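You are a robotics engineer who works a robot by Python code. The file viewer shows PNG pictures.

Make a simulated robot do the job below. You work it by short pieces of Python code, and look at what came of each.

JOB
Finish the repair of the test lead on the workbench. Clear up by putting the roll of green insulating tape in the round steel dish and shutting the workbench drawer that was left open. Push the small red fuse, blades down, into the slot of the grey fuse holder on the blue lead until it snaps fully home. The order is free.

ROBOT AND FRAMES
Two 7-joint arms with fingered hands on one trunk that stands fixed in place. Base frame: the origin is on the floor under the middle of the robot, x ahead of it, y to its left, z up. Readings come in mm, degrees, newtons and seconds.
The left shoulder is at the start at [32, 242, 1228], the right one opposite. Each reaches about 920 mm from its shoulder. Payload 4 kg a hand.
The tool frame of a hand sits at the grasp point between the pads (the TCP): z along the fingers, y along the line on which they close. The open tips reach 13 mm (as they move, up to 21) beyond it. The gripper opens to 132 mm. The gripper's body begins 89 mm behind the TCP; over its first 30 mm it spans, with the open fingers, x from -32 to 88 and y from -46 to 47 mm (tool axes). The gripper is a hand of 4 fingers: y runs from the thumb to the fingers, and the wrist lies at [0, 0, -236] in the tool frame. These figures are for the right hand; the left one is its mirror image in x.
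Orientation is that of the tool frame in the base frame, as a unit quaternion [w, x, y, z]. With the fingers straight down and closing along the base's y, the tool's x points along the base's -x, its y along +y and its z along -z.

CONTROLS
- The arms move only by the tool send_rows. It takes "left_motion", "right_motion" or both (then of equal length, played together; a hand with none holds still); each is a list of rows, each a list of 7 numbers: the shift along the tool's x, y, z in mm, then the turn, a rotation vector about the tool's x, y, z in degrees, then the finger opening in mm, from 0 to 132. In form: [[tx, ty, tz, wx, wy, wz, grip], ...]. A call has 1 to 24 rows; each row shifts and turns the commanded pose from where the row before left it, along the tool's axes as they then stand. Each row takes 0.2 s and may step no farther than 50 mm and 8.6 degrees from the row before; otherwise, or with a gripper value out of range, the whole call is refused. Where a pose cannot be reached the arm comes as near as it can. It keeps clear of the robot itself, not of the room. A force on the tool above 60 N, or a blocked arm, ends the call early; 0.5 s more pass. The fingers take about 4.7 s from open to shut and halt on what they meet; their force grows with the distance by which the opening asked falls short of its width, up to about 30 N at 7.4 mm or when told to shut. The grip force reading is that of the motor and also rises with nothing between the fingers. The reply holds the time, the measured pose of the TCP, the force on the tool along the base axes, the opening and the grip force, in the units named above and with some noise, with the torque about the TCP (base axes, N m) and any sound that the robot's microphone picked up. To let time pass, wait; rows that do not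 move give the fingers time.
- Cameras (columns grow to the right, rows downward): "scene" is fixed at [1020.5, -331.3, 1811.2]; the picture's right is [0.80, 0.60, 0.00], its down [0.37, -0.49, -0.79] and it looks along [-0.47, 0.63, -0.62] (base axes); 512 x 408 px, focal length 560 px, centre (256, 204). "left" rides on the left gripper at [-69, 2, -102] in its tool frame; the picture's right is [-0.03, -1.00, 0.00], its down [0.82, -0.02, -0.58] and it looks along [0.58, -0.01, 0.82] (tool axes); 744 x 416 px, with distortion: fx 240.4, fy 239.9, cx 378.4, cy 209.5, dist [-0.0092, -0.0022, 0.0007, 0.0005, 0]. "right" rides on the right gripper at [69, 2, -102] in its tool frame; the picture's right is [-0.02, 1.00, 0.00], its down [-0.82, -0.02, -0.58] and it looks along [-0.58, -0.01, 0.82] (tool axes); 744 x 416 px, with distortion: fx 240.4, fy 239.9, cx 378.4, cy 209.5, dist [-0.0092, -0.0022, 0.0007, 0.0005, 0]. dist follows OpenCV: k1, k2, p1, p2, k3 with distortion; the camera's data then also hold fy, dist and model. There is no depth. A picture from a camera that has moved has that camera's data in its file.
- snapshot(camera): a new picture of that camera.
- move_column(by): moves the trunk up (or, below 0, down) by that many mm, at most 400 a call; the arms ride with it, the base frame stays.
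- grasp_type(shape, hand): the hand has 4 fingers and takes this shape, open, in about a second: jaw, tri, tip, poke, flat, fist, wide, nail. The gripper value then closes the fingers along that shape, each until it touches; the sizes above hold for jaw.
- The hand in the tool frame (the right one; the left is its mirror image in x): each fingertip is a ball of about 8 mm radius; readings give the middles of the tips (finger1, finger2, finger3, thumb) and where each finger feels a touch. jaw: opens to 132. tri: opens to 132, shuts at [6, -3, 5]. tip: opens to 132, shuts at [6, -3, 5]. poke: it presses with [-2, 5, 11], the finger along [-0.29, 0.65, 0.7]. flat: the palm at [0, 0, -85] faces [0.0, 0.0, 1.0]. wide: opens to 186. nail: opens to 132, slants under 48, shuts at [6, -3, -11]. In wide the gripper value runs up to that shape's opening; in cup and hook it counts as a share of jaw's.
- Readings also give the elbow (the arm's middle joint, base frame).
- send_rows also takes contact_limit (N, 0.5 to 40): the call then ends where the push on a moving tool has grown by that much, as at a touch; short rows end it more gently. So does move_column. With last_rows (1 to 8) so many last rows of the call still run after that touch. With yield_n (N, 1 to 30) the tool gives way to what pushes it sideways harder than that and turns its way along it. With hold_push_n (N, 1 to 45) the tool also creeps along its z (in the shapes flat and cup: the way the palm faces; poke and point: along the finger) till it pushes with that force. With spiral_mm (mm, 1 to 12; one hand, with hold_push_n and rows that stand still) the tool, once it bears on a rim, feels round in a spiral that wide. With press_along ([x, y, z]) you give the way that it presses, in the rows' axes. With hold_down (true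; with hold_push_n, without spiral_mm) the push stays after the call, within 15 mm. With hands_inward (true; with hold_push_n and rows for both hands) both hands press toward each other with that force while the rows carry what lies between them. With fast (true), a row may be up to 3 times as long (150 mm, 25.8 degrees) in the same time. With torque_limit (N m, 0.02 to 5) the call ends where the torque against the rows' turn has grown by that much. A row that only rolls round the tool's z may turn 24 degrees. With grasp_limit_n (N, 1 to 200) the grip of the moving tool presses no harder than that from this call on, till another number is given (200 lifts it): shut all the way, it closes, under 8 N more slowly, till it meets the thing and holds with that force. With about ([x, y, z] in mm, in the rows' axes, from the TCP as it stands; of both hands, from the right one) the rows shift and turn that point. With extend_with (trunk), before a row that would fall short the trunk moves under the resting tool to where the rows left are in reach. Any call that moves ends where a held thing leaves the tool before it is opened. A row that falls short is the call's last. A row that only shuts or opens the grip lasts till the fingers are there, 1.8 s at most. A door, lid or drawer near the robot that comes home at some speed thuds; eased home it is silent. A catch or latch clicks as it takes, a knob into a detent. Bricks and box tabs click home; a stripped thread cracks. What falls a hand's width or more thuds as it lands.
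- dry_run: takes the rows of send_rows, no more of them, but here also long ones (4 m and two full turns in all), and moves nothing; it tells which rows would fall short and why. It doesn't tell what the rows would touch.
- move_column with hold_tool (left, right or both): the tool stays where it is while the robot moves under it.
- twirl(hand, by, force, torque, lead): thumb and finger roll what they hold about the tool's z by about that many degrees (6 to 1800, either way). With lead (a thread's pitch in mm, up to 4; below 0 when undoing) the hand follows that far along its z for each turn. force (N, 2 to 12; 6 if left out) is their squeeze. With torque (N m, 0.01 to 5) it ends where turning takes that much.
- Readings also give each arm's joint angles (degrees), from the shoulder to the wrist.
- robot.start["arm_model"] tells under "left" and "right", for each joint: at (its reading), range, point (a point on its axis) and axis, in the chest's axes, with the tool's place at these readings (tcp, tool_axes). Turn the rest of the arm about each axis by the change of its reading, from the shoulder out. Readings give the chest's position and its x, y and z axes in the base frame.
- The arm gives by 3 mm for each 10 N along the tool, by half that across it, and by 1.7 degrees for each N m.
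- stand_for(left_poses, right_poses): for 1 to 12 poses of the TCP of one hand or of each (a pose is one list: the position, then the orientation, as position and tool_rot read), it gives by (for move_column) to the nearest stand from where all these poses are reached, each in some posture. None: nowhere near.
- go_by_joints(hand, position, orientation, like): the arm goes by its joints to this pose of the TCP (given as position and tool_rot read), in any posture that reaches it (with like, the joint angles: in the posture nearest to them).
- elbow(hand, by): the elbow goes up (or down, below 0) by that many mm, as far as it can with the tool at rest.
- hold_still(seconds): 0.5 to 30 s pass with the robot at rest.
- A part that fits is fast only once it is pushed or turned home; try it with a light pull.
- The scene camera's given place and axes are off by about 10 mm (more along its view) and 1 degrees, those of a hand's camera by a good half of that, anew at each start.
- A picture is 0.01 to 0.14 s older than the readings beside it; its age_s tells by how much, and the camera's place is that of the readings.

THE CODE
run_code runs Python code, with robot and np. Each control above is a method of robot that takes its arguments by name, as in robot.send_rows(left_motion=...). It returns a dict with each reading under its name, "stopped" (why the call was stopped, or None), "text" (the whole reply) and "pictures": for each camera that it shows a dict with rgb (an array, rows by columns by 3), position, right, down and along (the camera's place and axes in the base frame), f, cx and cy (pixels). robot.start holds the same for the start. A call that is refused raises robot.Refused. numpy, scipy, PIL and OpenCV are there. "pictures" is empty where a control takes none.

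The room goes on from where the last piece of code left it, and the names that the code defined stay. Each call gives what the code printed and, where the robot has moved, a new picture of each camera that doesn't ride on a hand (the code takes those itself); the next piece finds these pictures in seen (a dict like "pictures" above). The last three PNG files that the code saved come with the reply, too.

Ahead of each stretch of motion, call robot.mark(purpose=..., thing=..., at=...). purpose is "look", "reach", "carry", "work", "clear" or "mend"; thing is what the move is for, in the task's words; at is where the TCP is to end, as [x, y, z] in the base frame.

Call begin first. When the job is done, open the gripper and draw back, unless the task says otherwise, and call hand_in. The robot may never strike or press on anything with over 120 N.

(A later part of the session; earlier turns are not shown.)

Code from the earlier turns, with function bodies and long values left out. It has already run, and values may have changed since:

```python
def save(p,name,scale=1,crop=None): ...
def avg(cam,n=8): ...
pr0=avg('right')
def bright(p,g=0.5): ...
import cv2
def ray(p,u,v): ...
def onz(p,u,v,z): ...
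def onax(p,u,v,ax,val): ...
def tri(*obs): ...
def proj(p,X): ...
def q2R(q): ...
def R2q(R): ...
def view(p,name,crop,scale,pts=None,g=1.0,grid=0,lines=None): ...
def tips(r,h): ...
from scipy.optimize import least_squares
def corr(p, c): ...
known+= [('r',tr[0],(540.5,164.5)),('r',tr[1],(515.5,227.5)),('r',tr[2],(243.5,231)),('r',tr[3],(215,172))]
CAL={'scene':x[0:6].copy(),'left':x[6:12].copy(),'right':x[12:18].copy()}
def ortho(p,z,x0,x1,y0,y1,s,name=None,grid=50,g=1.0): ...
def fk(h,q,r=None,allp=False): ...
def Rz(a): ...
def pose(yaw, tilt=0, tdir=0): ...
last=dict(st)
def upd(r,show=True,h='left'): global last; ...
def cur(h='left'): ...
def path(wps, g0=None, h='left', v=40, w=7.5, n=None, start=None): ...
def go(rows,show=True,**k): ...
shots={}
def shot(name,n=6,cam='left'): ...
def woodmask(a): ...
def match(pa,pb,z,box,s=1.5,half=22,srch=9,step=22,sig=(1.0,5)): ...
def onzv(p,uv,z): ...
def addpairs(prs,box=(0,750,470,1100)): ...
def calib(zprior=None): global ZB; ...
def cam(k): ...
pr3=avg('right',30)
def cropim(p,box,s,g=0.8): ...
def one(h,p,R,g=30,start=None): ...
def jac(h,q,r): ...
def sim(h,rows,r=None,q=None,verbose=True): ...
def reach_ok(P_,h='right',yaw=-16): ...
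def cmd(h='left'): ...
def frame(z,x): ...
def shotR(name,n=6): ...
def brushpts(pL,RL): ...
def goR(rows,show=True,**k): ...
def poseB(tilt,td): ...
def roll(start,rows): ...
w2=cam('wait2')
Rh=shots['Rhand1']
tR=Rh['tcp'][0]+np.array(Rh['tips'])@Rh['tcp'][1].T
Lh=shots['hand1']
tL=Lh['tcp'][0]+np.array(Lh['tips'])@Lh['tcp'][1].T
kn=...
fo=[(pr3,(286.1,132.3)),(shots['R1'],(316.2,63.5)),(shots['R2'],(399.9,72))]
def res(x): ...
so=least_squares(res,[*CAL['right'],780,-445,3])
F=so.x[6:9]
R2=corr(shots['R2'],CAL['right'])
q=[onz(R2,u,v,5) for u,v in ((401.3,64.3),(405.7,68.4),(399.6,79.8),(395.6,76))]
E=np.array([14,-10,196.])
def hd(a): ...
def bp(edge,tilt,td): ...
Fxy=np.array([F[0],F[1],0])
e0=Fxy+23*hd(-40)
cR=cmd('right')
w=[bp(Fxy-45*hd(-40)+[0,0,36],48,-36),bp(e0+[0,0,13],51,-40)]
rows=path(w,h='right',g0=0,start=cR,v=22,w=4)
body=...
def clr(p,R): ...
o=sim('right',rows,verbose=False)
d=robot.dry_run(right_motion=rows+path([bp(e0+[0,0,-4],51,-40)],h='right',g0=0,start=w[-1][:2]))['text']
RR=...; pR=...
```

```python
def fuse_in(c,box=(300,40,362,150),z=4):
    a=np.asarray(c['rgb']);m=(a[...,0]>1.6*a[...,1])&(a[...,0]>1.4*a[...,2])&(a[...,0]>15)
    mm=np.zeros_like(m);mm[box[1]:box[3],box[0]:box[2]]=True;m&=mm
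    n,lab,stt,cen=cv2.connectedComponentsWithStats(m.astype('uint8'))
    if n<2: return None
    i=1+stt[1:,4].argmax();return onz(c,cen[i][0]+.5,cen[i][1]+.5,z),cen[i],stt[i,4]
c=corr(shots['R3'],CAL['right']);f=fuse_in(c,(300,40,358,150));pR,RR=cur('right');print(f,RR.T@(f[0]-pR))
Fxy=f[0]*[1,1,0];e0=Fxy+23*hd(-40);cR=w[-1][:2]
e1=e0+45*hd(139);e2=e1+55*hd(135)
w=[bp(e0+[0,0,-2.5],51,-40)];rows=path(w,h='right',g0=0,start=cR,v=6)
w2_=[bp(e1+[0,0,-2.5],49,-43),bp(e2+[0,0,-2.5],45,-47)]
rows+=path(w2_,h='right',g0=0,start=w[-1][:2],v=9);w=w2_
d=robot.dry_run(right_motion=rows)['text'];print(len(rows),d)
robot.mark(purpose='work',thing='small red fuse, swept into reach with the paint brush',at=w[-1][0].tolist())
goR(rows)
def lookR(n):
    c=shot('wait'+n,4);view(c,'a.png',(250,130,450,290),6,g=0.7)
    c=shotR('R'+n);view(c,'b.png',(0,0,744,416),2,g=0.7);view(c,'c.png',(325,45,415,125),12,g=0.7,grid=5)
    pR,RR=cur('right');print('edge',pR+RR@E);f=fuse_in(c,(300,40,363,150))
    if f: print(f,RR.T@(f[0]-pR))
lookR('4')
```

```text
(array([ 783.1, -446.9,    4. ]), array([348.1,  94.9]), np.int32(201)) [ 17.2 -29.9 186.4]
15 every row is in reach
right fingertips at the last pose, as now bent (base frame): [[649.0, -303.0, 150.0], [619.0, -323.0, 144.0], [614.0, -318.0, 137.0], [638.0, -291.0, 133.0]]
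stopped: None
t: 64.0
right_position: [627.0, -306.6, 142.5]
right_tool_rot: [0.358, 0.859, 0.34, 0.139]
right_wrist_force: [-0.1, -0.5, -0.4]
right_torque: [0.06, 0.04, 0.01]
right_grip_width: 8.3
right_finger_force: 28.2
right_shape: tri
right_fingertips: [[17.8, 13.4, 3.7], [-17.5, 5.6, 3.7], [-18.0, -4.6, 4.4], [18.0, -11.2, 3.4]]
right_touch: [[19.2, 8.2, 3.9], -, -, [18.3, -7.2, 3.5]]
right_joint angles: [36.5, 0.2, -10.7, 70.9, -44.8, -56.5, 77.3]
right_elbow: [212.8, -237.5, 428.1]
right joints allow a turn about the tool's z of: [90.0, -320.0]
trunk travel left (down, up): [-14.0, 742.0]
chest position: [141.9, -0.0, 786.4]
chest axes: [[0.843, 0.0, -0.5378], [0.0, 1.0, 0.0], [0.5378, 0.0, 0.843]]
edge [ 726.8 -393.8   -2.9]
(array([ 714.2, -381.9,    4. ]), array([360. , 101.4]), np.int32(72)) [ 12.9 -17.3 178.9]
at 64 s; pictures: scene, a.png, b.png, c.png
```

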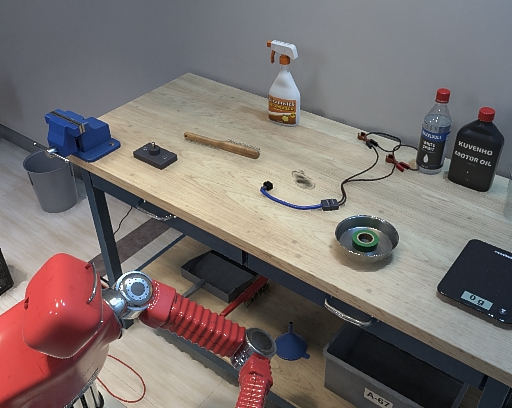

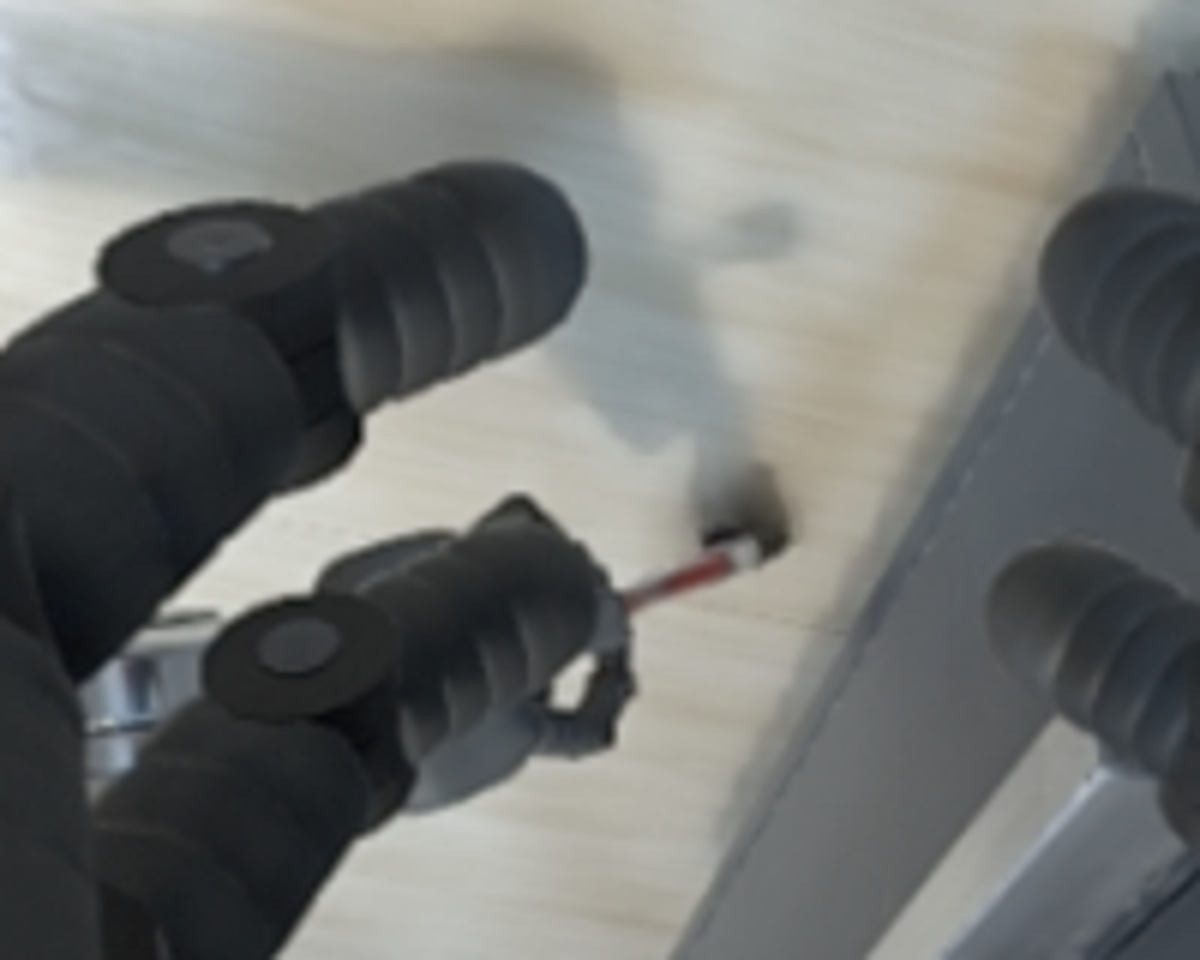

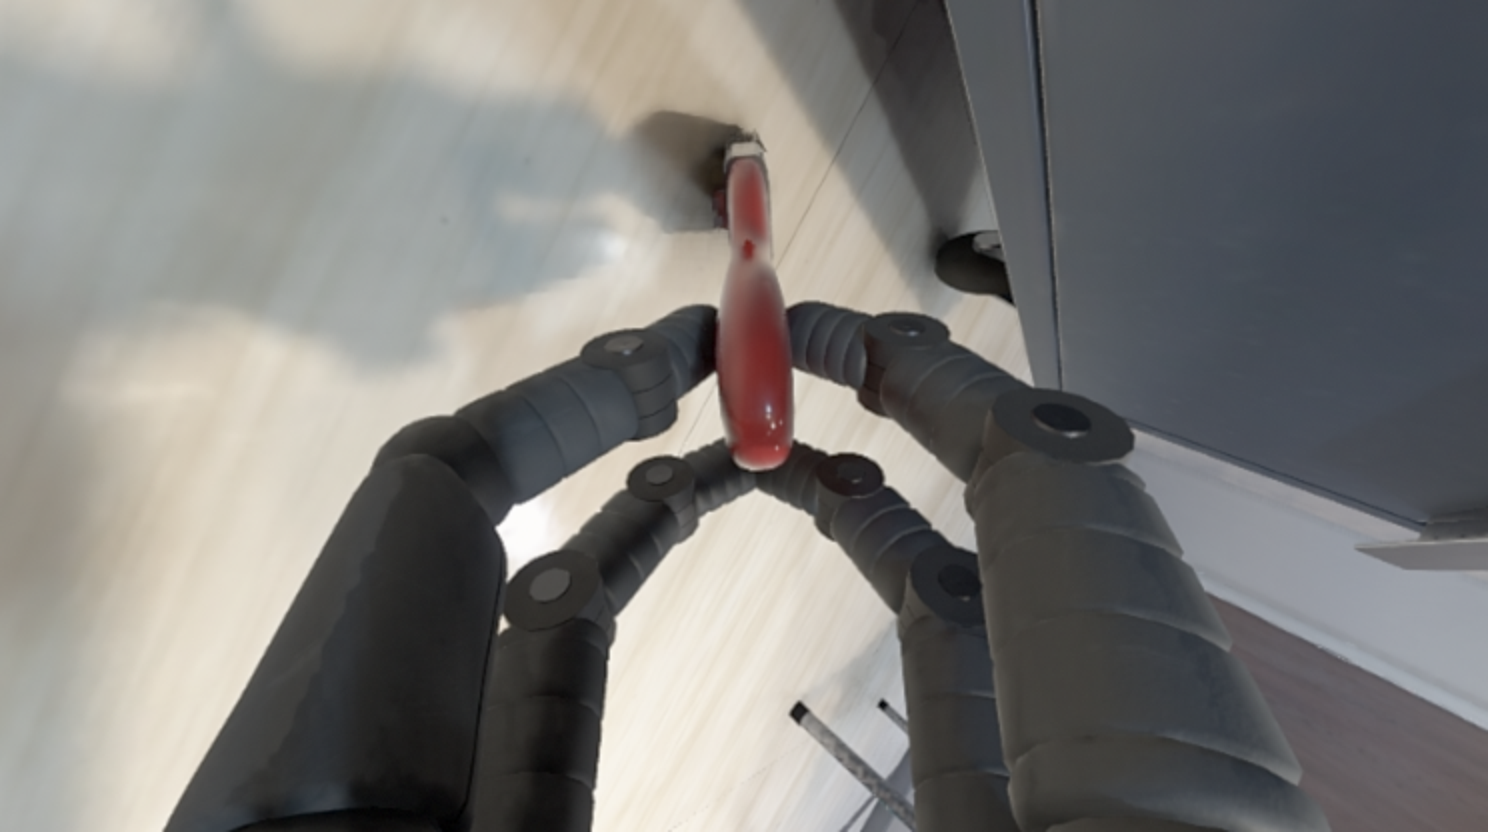

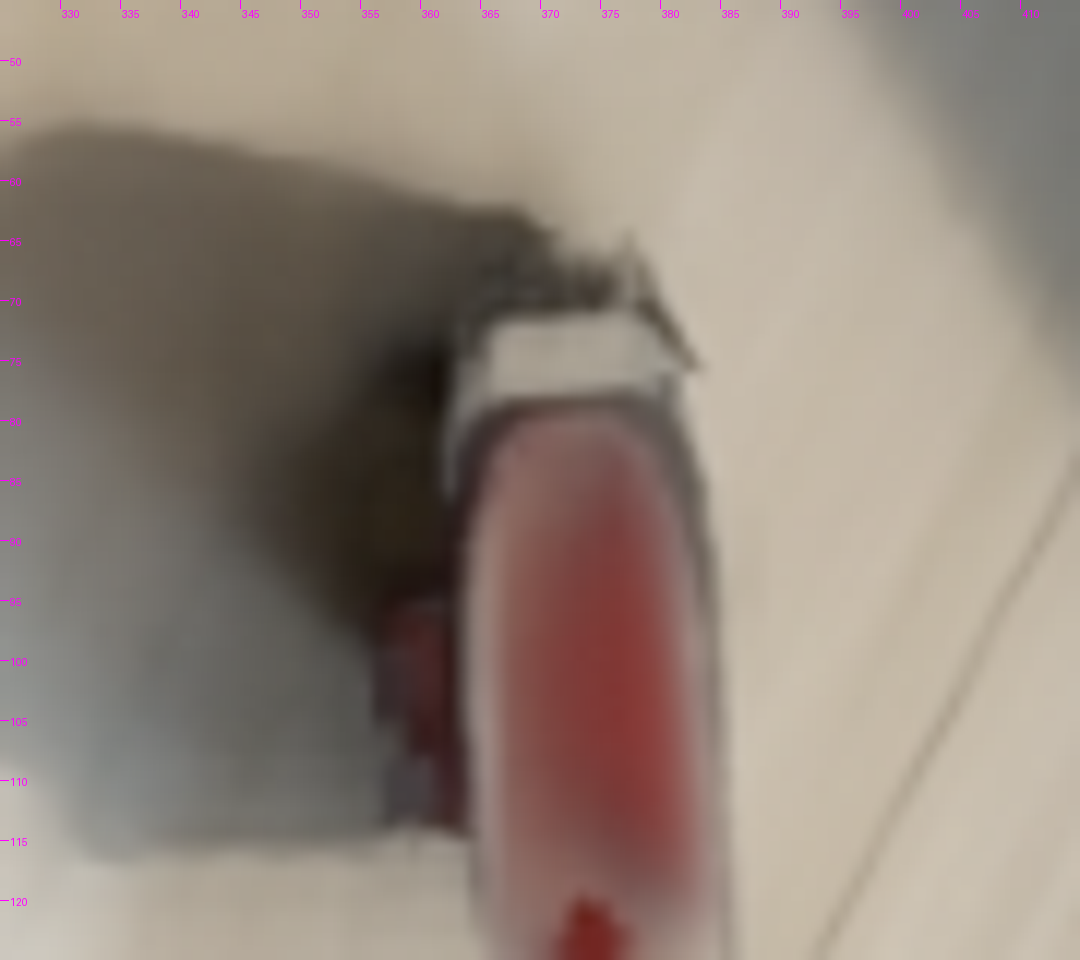

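```python
cR=w[-1][:2]
e3=e2+225*hd(131);e4=e3+222*hd(130)
wa=[bp(e3+[0,0,-4],32,-49)];wb=[bp(e4+[0,0,-4],20,-50)]
ra=path(wa,h='right',g0=0,start=cR,v=13);rb=path(wb,h='right',g0=0,start=wa[-1][:2],v=13)
o=sim('right',ra+rb,verbose=False);print(o[len(ra)-1],o[-1],e4)
d=robot.dry_run(right_motion=ra+one('right',*wb[0],start=wa[-1][:2]))['text'];print(len(ra),d)
if 'every row is in reach' in d:
    robot.mark(purpose='work',thing='small red fuse, swept into reach with the paint brush',at=wb[-1][0].tolist())
    goR(ra);w=wa;lookR('5')
```

```text
(array([ 21.3, -11.4, -17.1,  91.3, -44.7, -72.1,  72.1]), array([ 120.8, -163.7,  433.4]), np.float64(4.005855113141607e-10)) (array([  8.4, -21.7, -28.1,  95.5, -49.3, -78.2,  76.9]), array([ 51.8, -97.9, 471.4]), np.float64(2.6075436677826167e-10)) [437.5 -53.4   0. ]
15 every row is in reach
right fingertips at the last pose, as now bent (base frame): [[412.0, -17.0, 185.0], [380.0, -34.0, 182.0], [374.0, -27.0, 179.0], [398.0, 0.0, 177.0]]
stopped: None
t: 67.4
right_position: [507.7, -160.1, 169.3]
right_tool_rot: [0.257, 0.9, 0.337, 0.097]
right_wrist_force: [-1.2, 0.4, 0.4]
right_torque: [-0.03, 0.07, 0.0]
right_grip_width: 8.3
right_finger_force: 27.7
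right_shape: tri
right_fingertips: [[17.8, 13.4, 3.7], [-17.5, 5.6, 3.7], [-18.0, -4.6, 4.4], [18.0, -11.2, 3.4]]
right_touch: [[18.5, 8.2, 3.5], -, -, [18.1, -7.6, 4.1]]
right_joint angles: [22.2, -8.5, -20.0, 91.7, -42.1, -74.4, 74.3]
right_elbow: [122.3, -180.8, 430.6]
right joints allow a turn about the tool's z of: [0.0, -340.0]
trunk travel left (down, up): [-14.0, 742.0]
chest position: [140.6, -0.1, 787.6]
chest axes: [[0.8436, 0.0, -0.5369], [0.0, 1.0, 0.0], [0.5369, 0.0, 0.8436]]
edge [ 580.9 -222.4   -2.4]
(array([ 561.5, -222.2,    4. ]), array([362. , 112.5]), np.int32(2)) [ -0.5 -17.6 183.8]
at 67 s; pictures: scene, a.png, b.png, c.png
```

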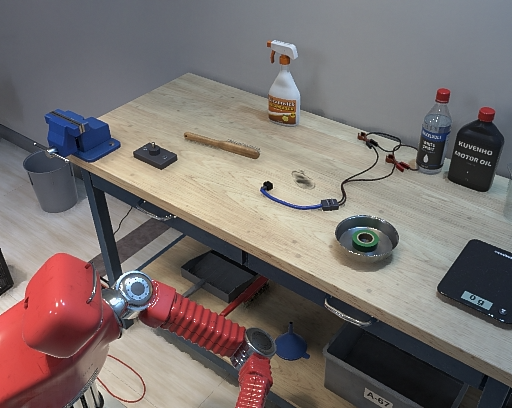

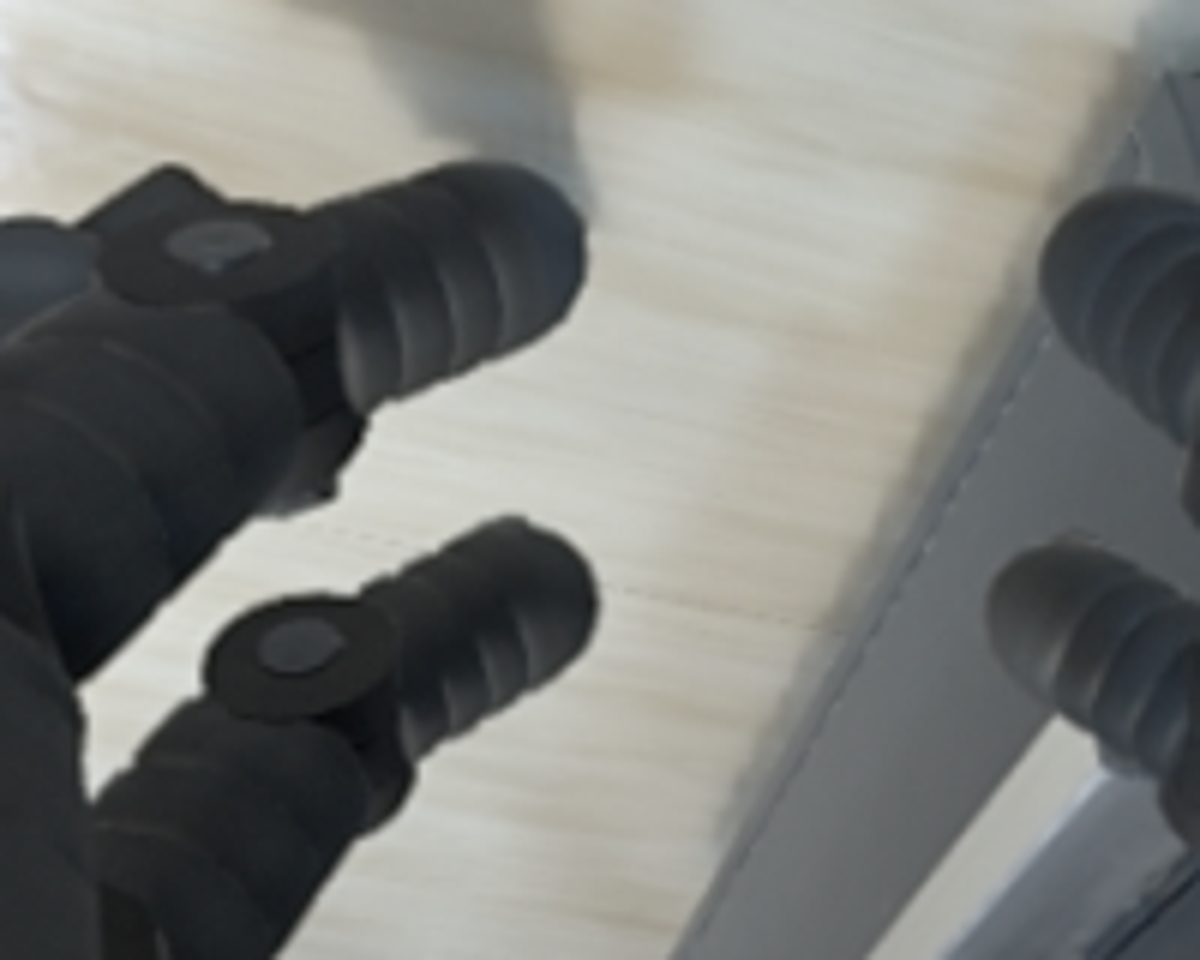

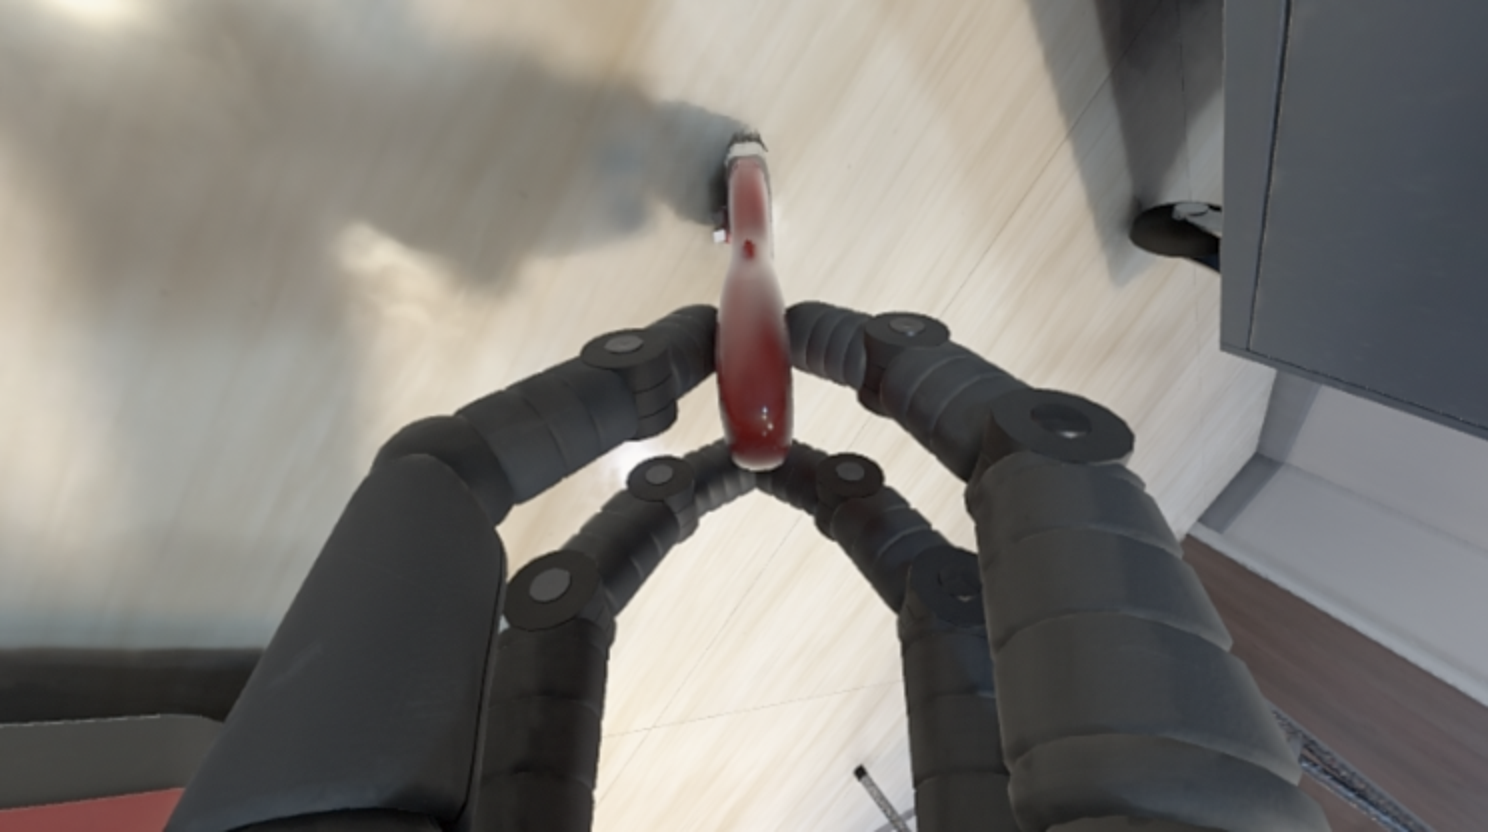

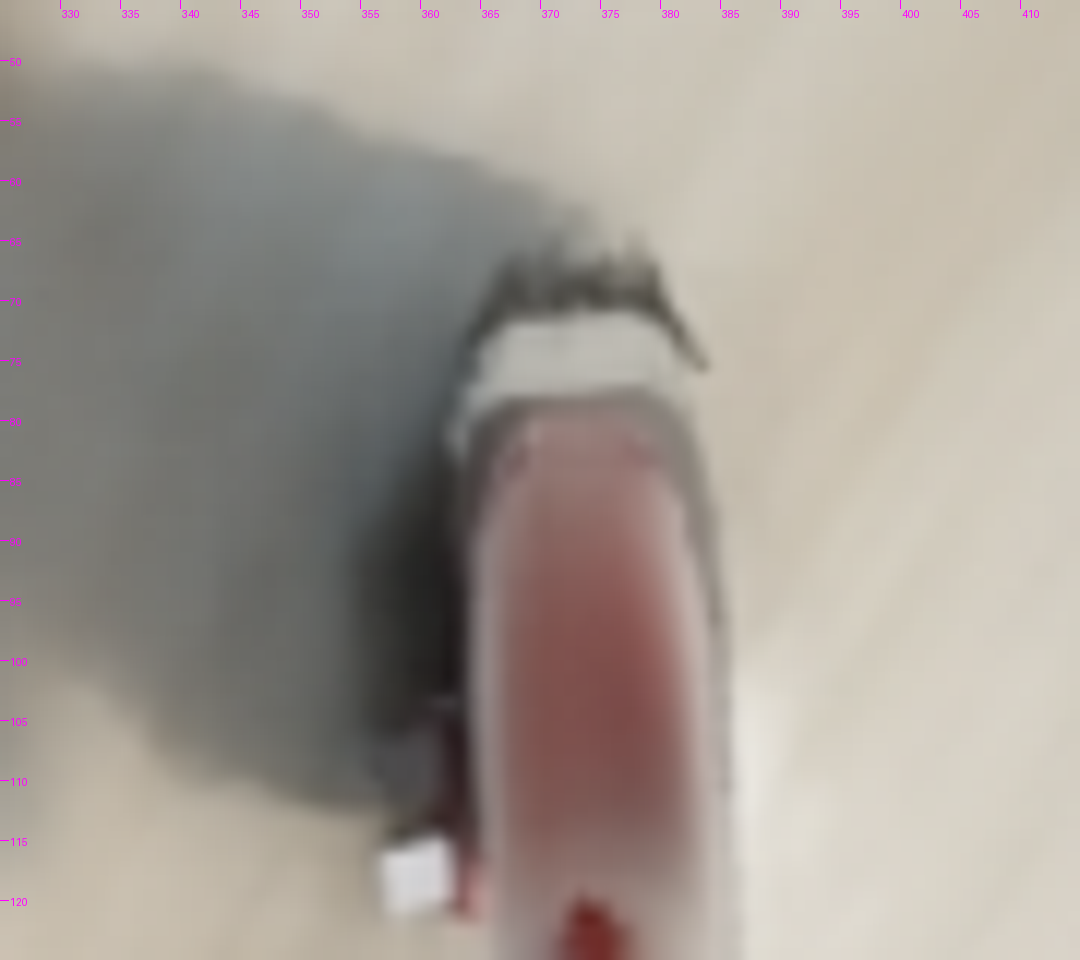

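```python
cR=w[-1][:2]
e3b=e3+17*hd(221);e4=np.array([432,-55,0.])
wa=[bp(e3-6*hd(130)+3*hd(221)+[0,0,-1],32,-49),bp(e3b-4*hd(130)+[0,0,-2],32,-52)]
ra=path(wa,h='right',g0=0,start=cR,n=3)
wb=[bp(e3b+25*hd(128)+[0,0,-4],31,-54),bp(e4+[0,0,-3.5],20,-55)]
rb=path(wb,h='right',g0=0,start=wa[-1][:2],v=13)
d=robot.dry_run(right_motion=ra+rb)['text'];print(len(ra+rb),d)
if 'every row is in reach' in d:
    goR(ra+rb);w=wb;lookR('6');view(shots['wait6'],'a.png',(0,0,744,416),2,g=0.7)
```

```text
18 every row is in reach
right fingertips at the last pose, as now bent (base frame): [[410.0, -16.0, 186.0], [376.0, -31.0, 183.0], [371.0, -23.0, 179.0], [397.0, 2.0, 177.0]]
stopped: None
t: 71.4
right_position: [388.1, -15.2, 184.7]
right_tool_rot: [0.167, 0.938, 0.298, 0.05]
right_wrist_force: [-0.8, 0.2, -0.7]
right_torque: [0.01, 0.01, -0.02]
right_grip_width: 8.3
right_finger_force: 28.5
right_shape: tri
right_fingertips: [[17.8, 13.4, 3.7], [-17.5, 5.6, 3.7], [-18.0, -4.6, 4.4], [18.0, -11.2, 3.4]]
right_touch: [[18.6, 7.8, 3.9], -, -, [18.8, -6.7, 4.5]]
right_joint angles: [22.3, -5.7, -46.6, 94.6, -31.0, -95.3, 99.2]
right_elbow: [116.0, -186.9, 429.5]
right joints allow a turn about the tool's z of: [0.0, -350.0]
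trunk travel left (down, up): [-14.0, 742.0]
chest position: [140.8, -0.1, 787.1]
chest axes: [[0.8432, 0.0, -0.5376], [0.0, 1.0, 0.0], [0.5376, 0.0, 0.8432]]
edge [432.  -55.1  -2.9]
(array([427.5, -46.3,   4. ]), array([361.7,  95.7]), np.int32(21)) [ 15.3 -16.8 186.2]
at 71 s; pictures: scene, b.png, c.png, a.png
```

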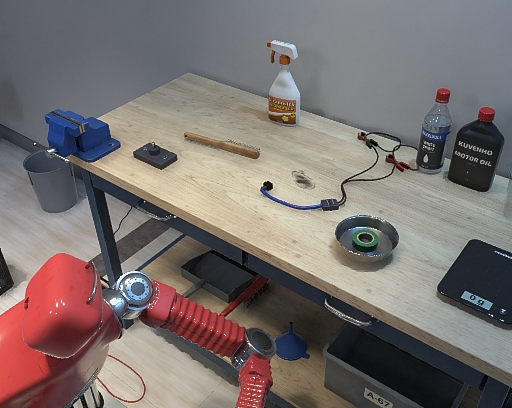

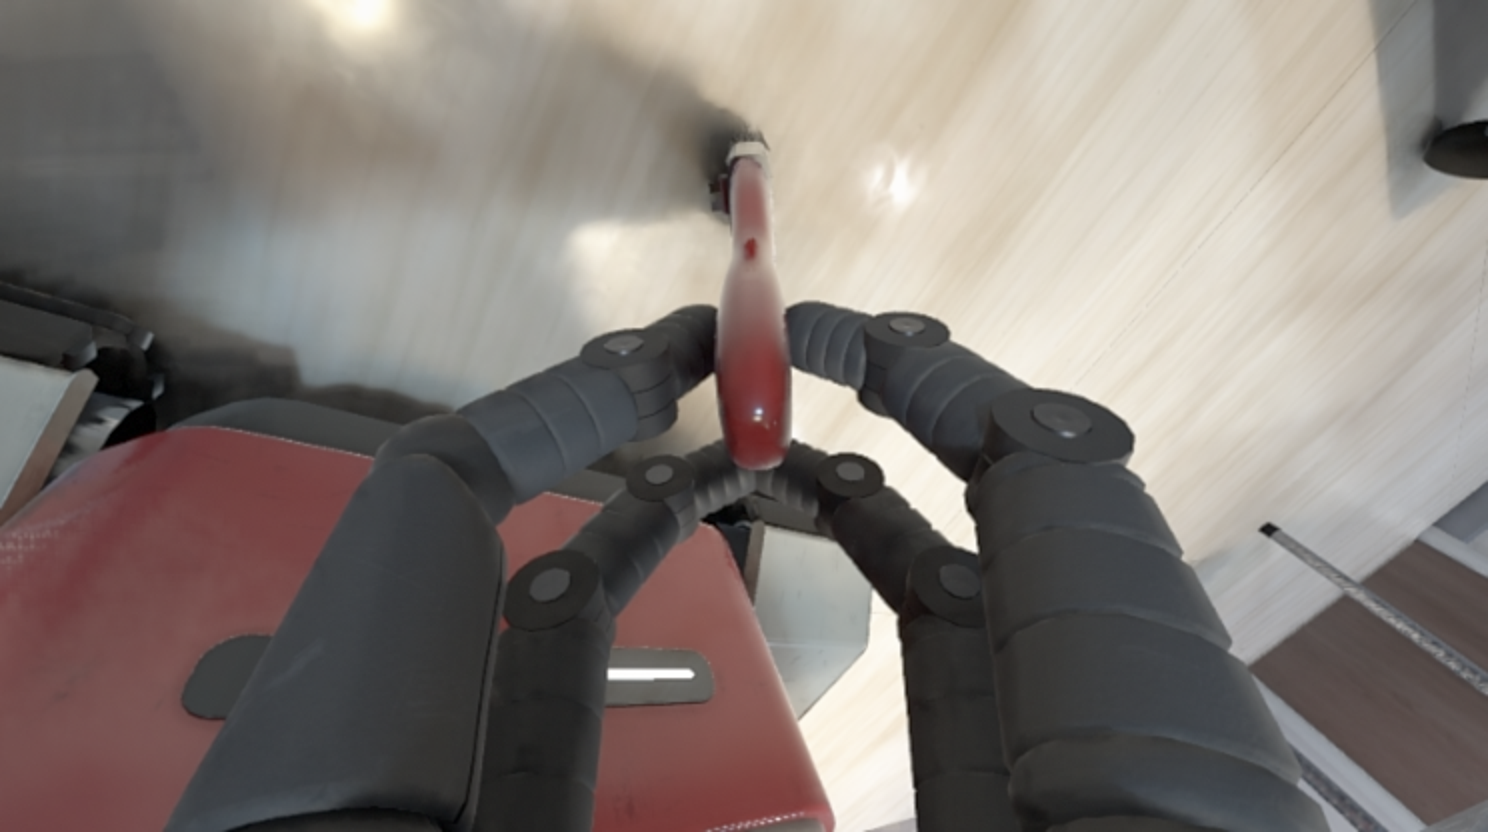

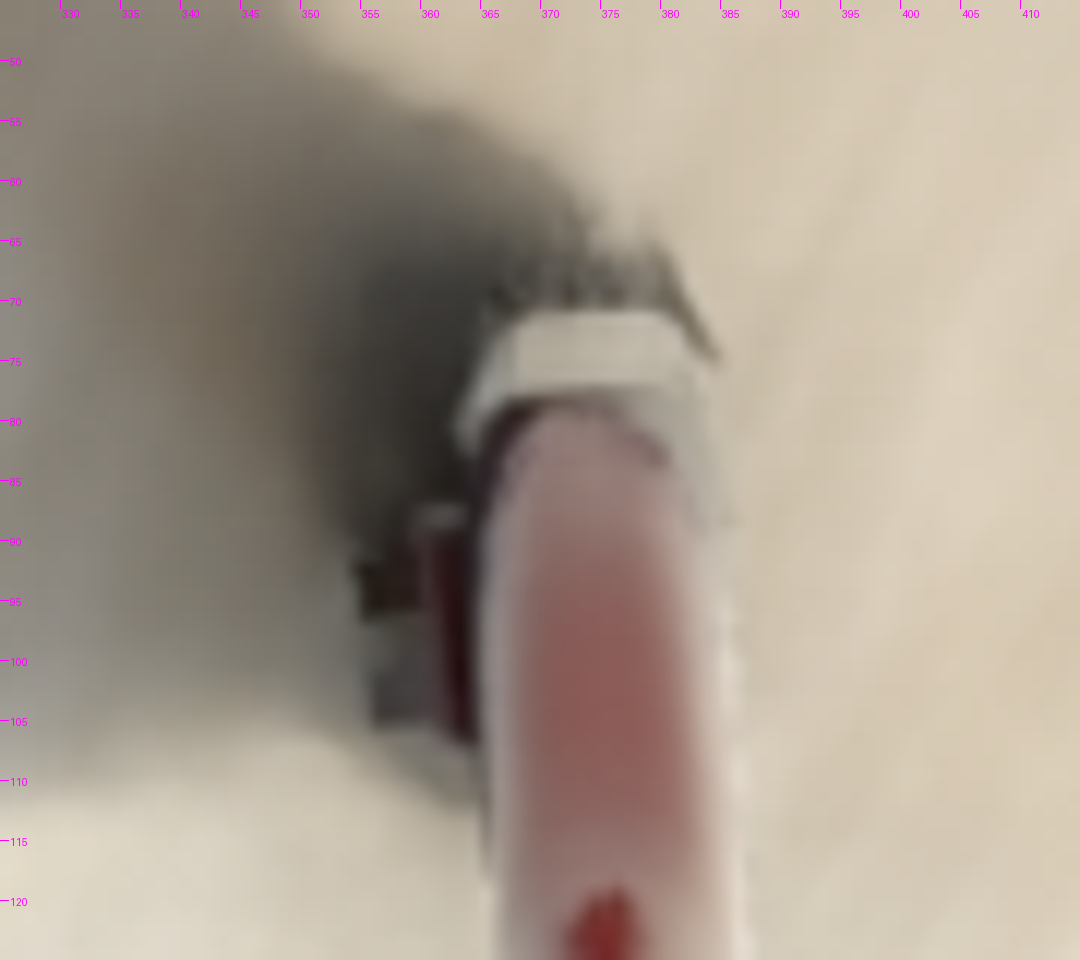

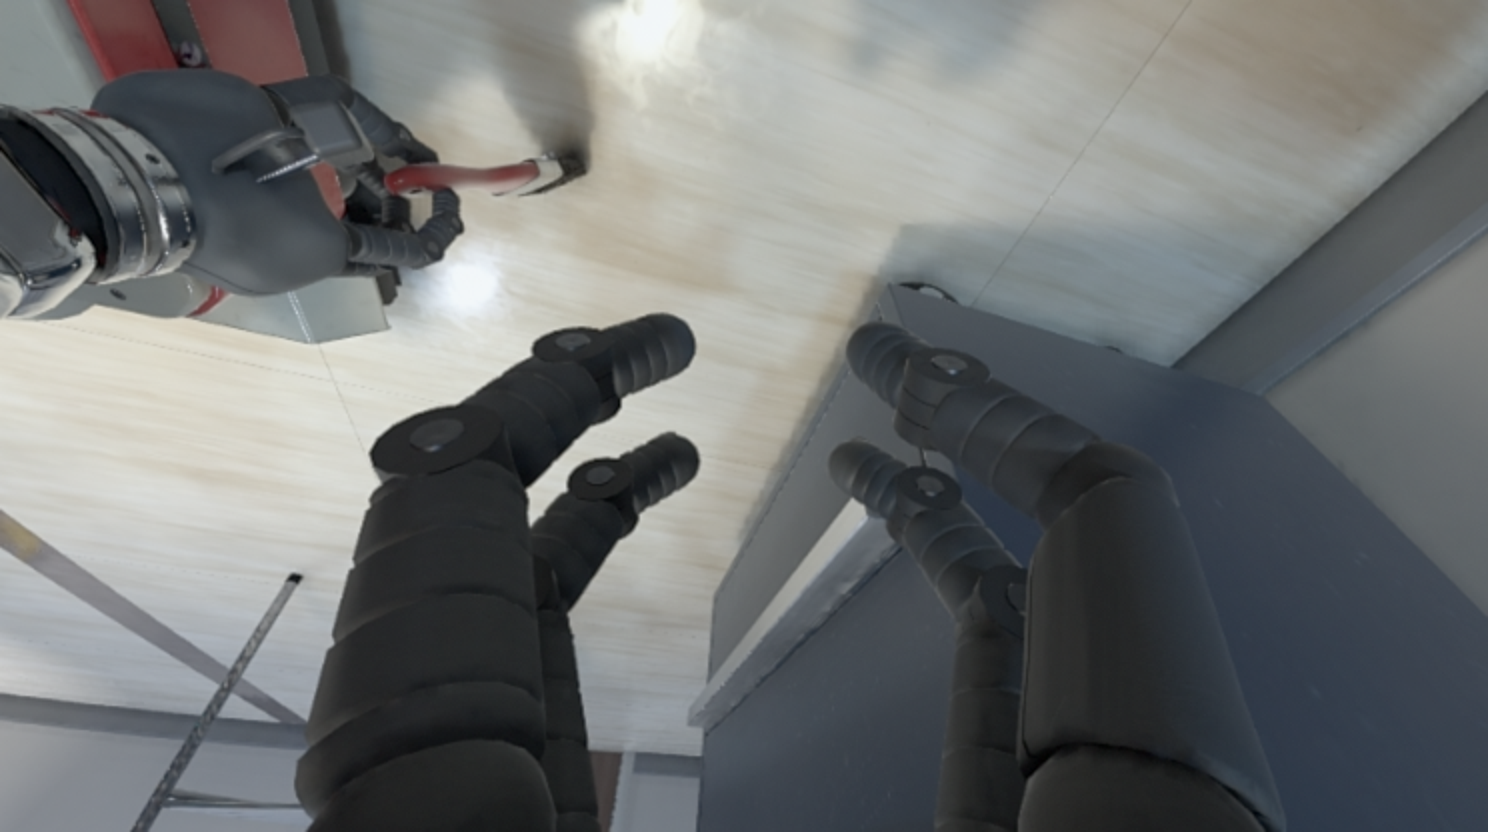

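```python
cR=w[-1][:2]
wr=[bp(e4+22*hd(-55)+[0,0,10],20,-55),bp([510,-190,90],20,-45),([500,-340,330],poseB(20,-20),0)]
Rf=pose(125);pf=np.array([427,-47,0.])-18*Rf[:,0]
robot.mark(purpose='reach',thing='small red fuse',at=(pf+[0,0,2]).tolist())
r=upd(robot.grasp_type(shape='nail',hand='left'),False)
cL=cmd('left')
rowsR=path(wr,h='right',g0=0,start=cR,v=32)
rowsL=[[0,0,0,0,0,0,g] for g in (125,118,111,104,97)]+path([([540,45,270],pose(115,8,-65),60),(pf+[0,0,70],Rf,34)],g0=97,start=cL,v=30)
rowsR+=[[0]*7]*(len(rowsL)-len(rowsR))
o=sim('left',rowsL+path([(pf+[0,0,-3],Rf,34)],start=(pf+[0,0,70],Rf)),verbose=False);print([(a.round().tolist(),e.round().tolist()) for a,e,_ in o][::4],o[-1])
d=robot.dry_run(left_motion=rowsL+[[0,0,74,0,0,0,34]],right_motion=rowsR+[[0]*7])['text'];print(len(rowsL),d)
if 'every row is in reach' in d:
    r=upd(robot.send_rows(left_motion=rowsL,right_motion=rowsR),False);print(r['text'])
    c=shot('floor1',10);view(c,'a.png',(0,0,744,416),2,g=0.8)
    c=shotR('R7');view(c,'b.png',(0,0,744,416),2,g=0.7)
```

```text
[([86.0, 30.0, -61.0, 104.0, -117.0, 94.0, 78.0], [423.0, 396.0, 598.0]), ([86.0, 30.0, -61.0, 104.0, -117.0, 94.0, 78.0], [423.0, 396.0, 598.0]), ([77.0, 28.0, -67.0, 103.0, -128.0, 88.0, 85.0], [396.0, 382.0, 555.0]), ([68.0, 22.0, -73.0, 95.0, -141.0, 80.0, 94.0], [361.0, 345.0, 506.0]), ([60.0, 11.0, -79.0, 79.0, -150.0, 73.0, 102.0], [325.0, 281.0, 468.0]), ([55.0, 0.0, -81.0, 55.0, -154.0, 61.0, 102.0], [299.0, 212.0, 454.0])] (array([  54.9,   -6.2,  -81.2,   38.9, -152.7,   51.8,   98. ]), array([295. , 173.6, 458. ]), np.float64(3.5302503557473173e-05))
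20 every row is in reach
left fingertips at the last pose, as now bent (base frame): [[346.0, -59.0, -10.0], [366.0, -89.0, -10.0], [487.0, -5.0, -10.0], [467.0, 25.0, -10.0]]
right fingertips at the last pose, as now bent (base frame): [[518.0, -327.0, 331.0], [499.0, -359.0, 329.0], [490.0, -356.0, 326.0], [498.0, -320.0, 323.0]]
t: 76.9
left_position: [416.7, -32.9, 70.9]
left_tool_rot: [-0.001, 0.886, -0.464, 0.001]
left_wrist_force: [-0.2, 0.6, 0.0]
left_torque: [0.0, 0.03, -0.02]
left_grip_width: 33.7
left_finger_force: 0.1
left_shape: nail
left_fingertips: [[-17.9, 23.3, -10.8], [18.3, 23.3, -10.4], [18.0, -24.1, -12.3], [-18.1, -24.7, -11.9]]
left_joint angles: [58.3, 4.5, -84.7, 66.4, -151.7, 67.2, 107.1]
left_elbow: [316.3, 239.1, 457.7]
right_position: [497.3, -339.2, 329.3]
right_tool_rot: [0.141, 0.807, 0.565, 0.097]
right_wrist_force: [0.4, -0.2, 0.2]
right_torque: [-0.01, 0.03, -0.03]
right_grip_width: 9.4
right_finger_force: 27.7
right_shape: tri
right_fingertips: [[18.3, 12.2, 3.9], [-18.3, 5.9, 3.1], [-18.1, -5.4, 2.9], [18.0, -11.2, 3.4]]
right_touch: [[19.0, 7.5, 4.5], -, -, [17.3, -6.6, 4.1]]
right_joint angles: [21.6, 37.5, -9.1, 128.1, 20.5, -92.0, 47.3]
right_elbow: [131.7, -452.8, 494.7]
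left joints allow a turn about the tool's z of: [310.0, -70.0]
right joints allow a turn about the tool's z of: [130.0, -260.0]
trunk travel left (down, up): [-14.0, 742.0]
chest position: [140.7, -0.1, 787.3]
chest axes: [[0.8434, 0.0, -0.5373], [0.0, 1.0, 0.0001], [0.5373, -0.0001, 0.8434]]
at 77 s; pictures: scene, a.png, b.png
```

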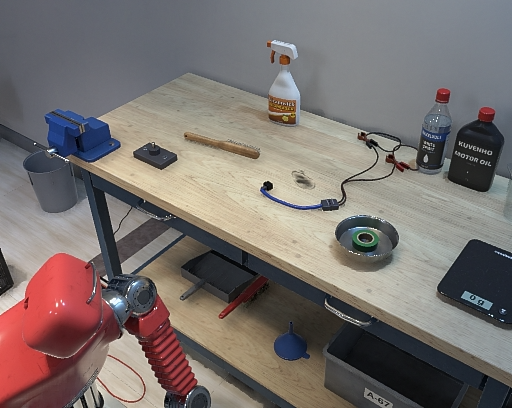

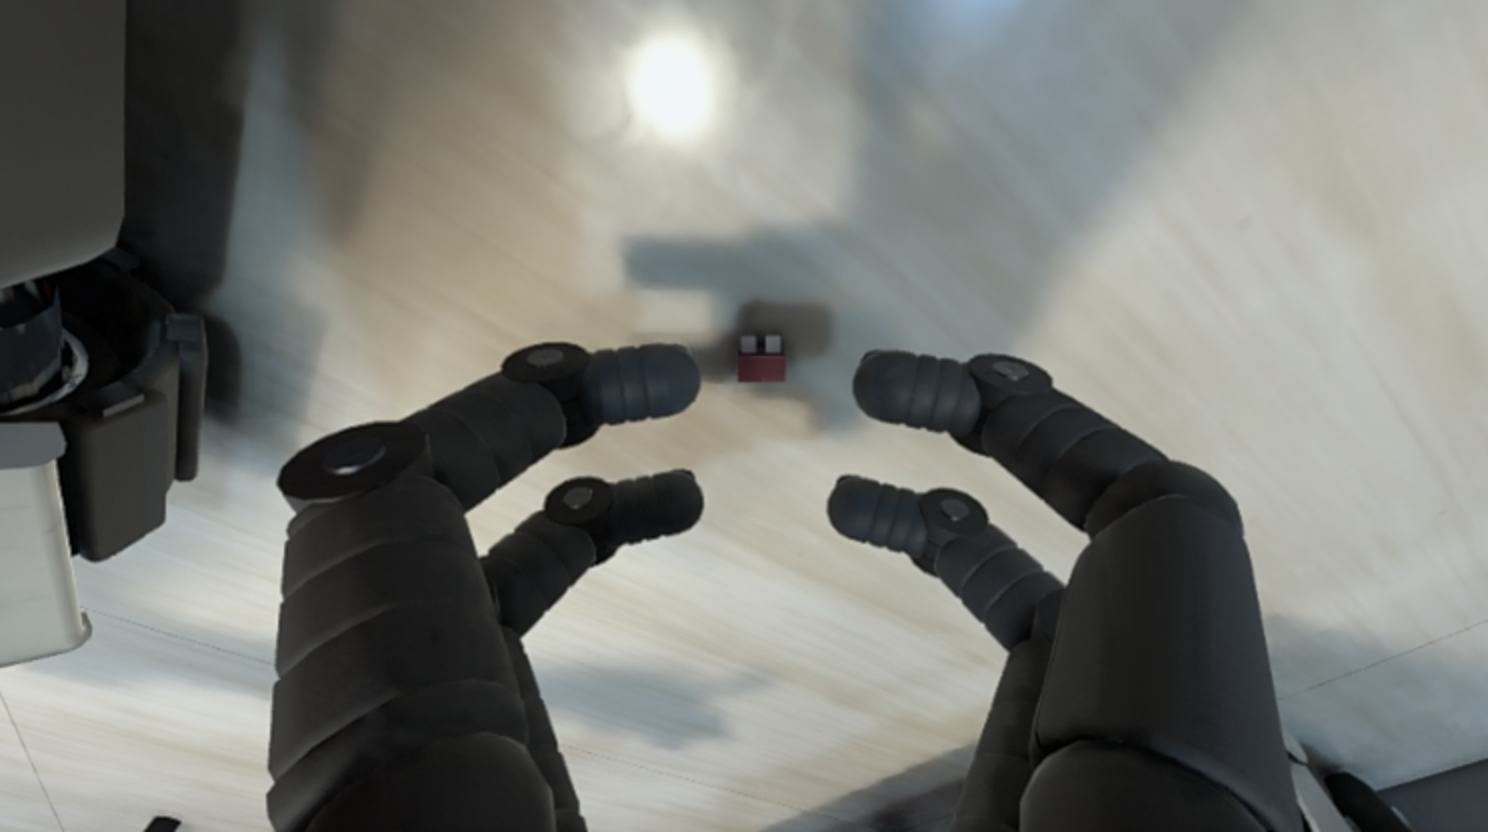

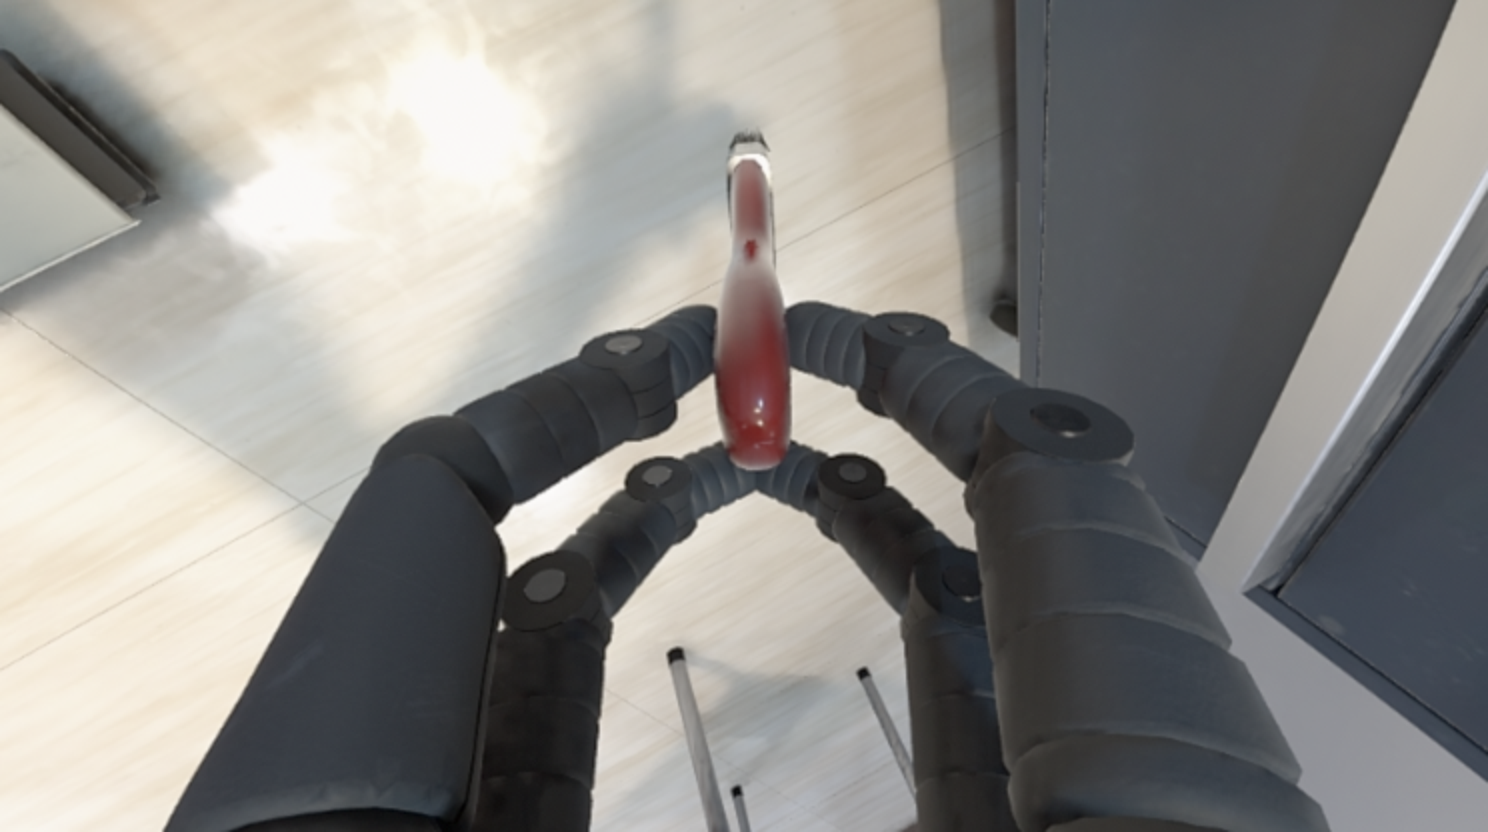

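```python
c=cam('floor1');view(c,'a.png',(355,155,405,200),22,g=0.6,grid=5)
view(c,'b.png',(270,155,500,285),6,proj(c,tips(last,'left')),g=0.5,grid=10)
ortho(c,6,405,450,-70,-25,20,'c.png',5,0.6);
```

```text
at 77 s; pictures: a.png, b.png, c.png
```

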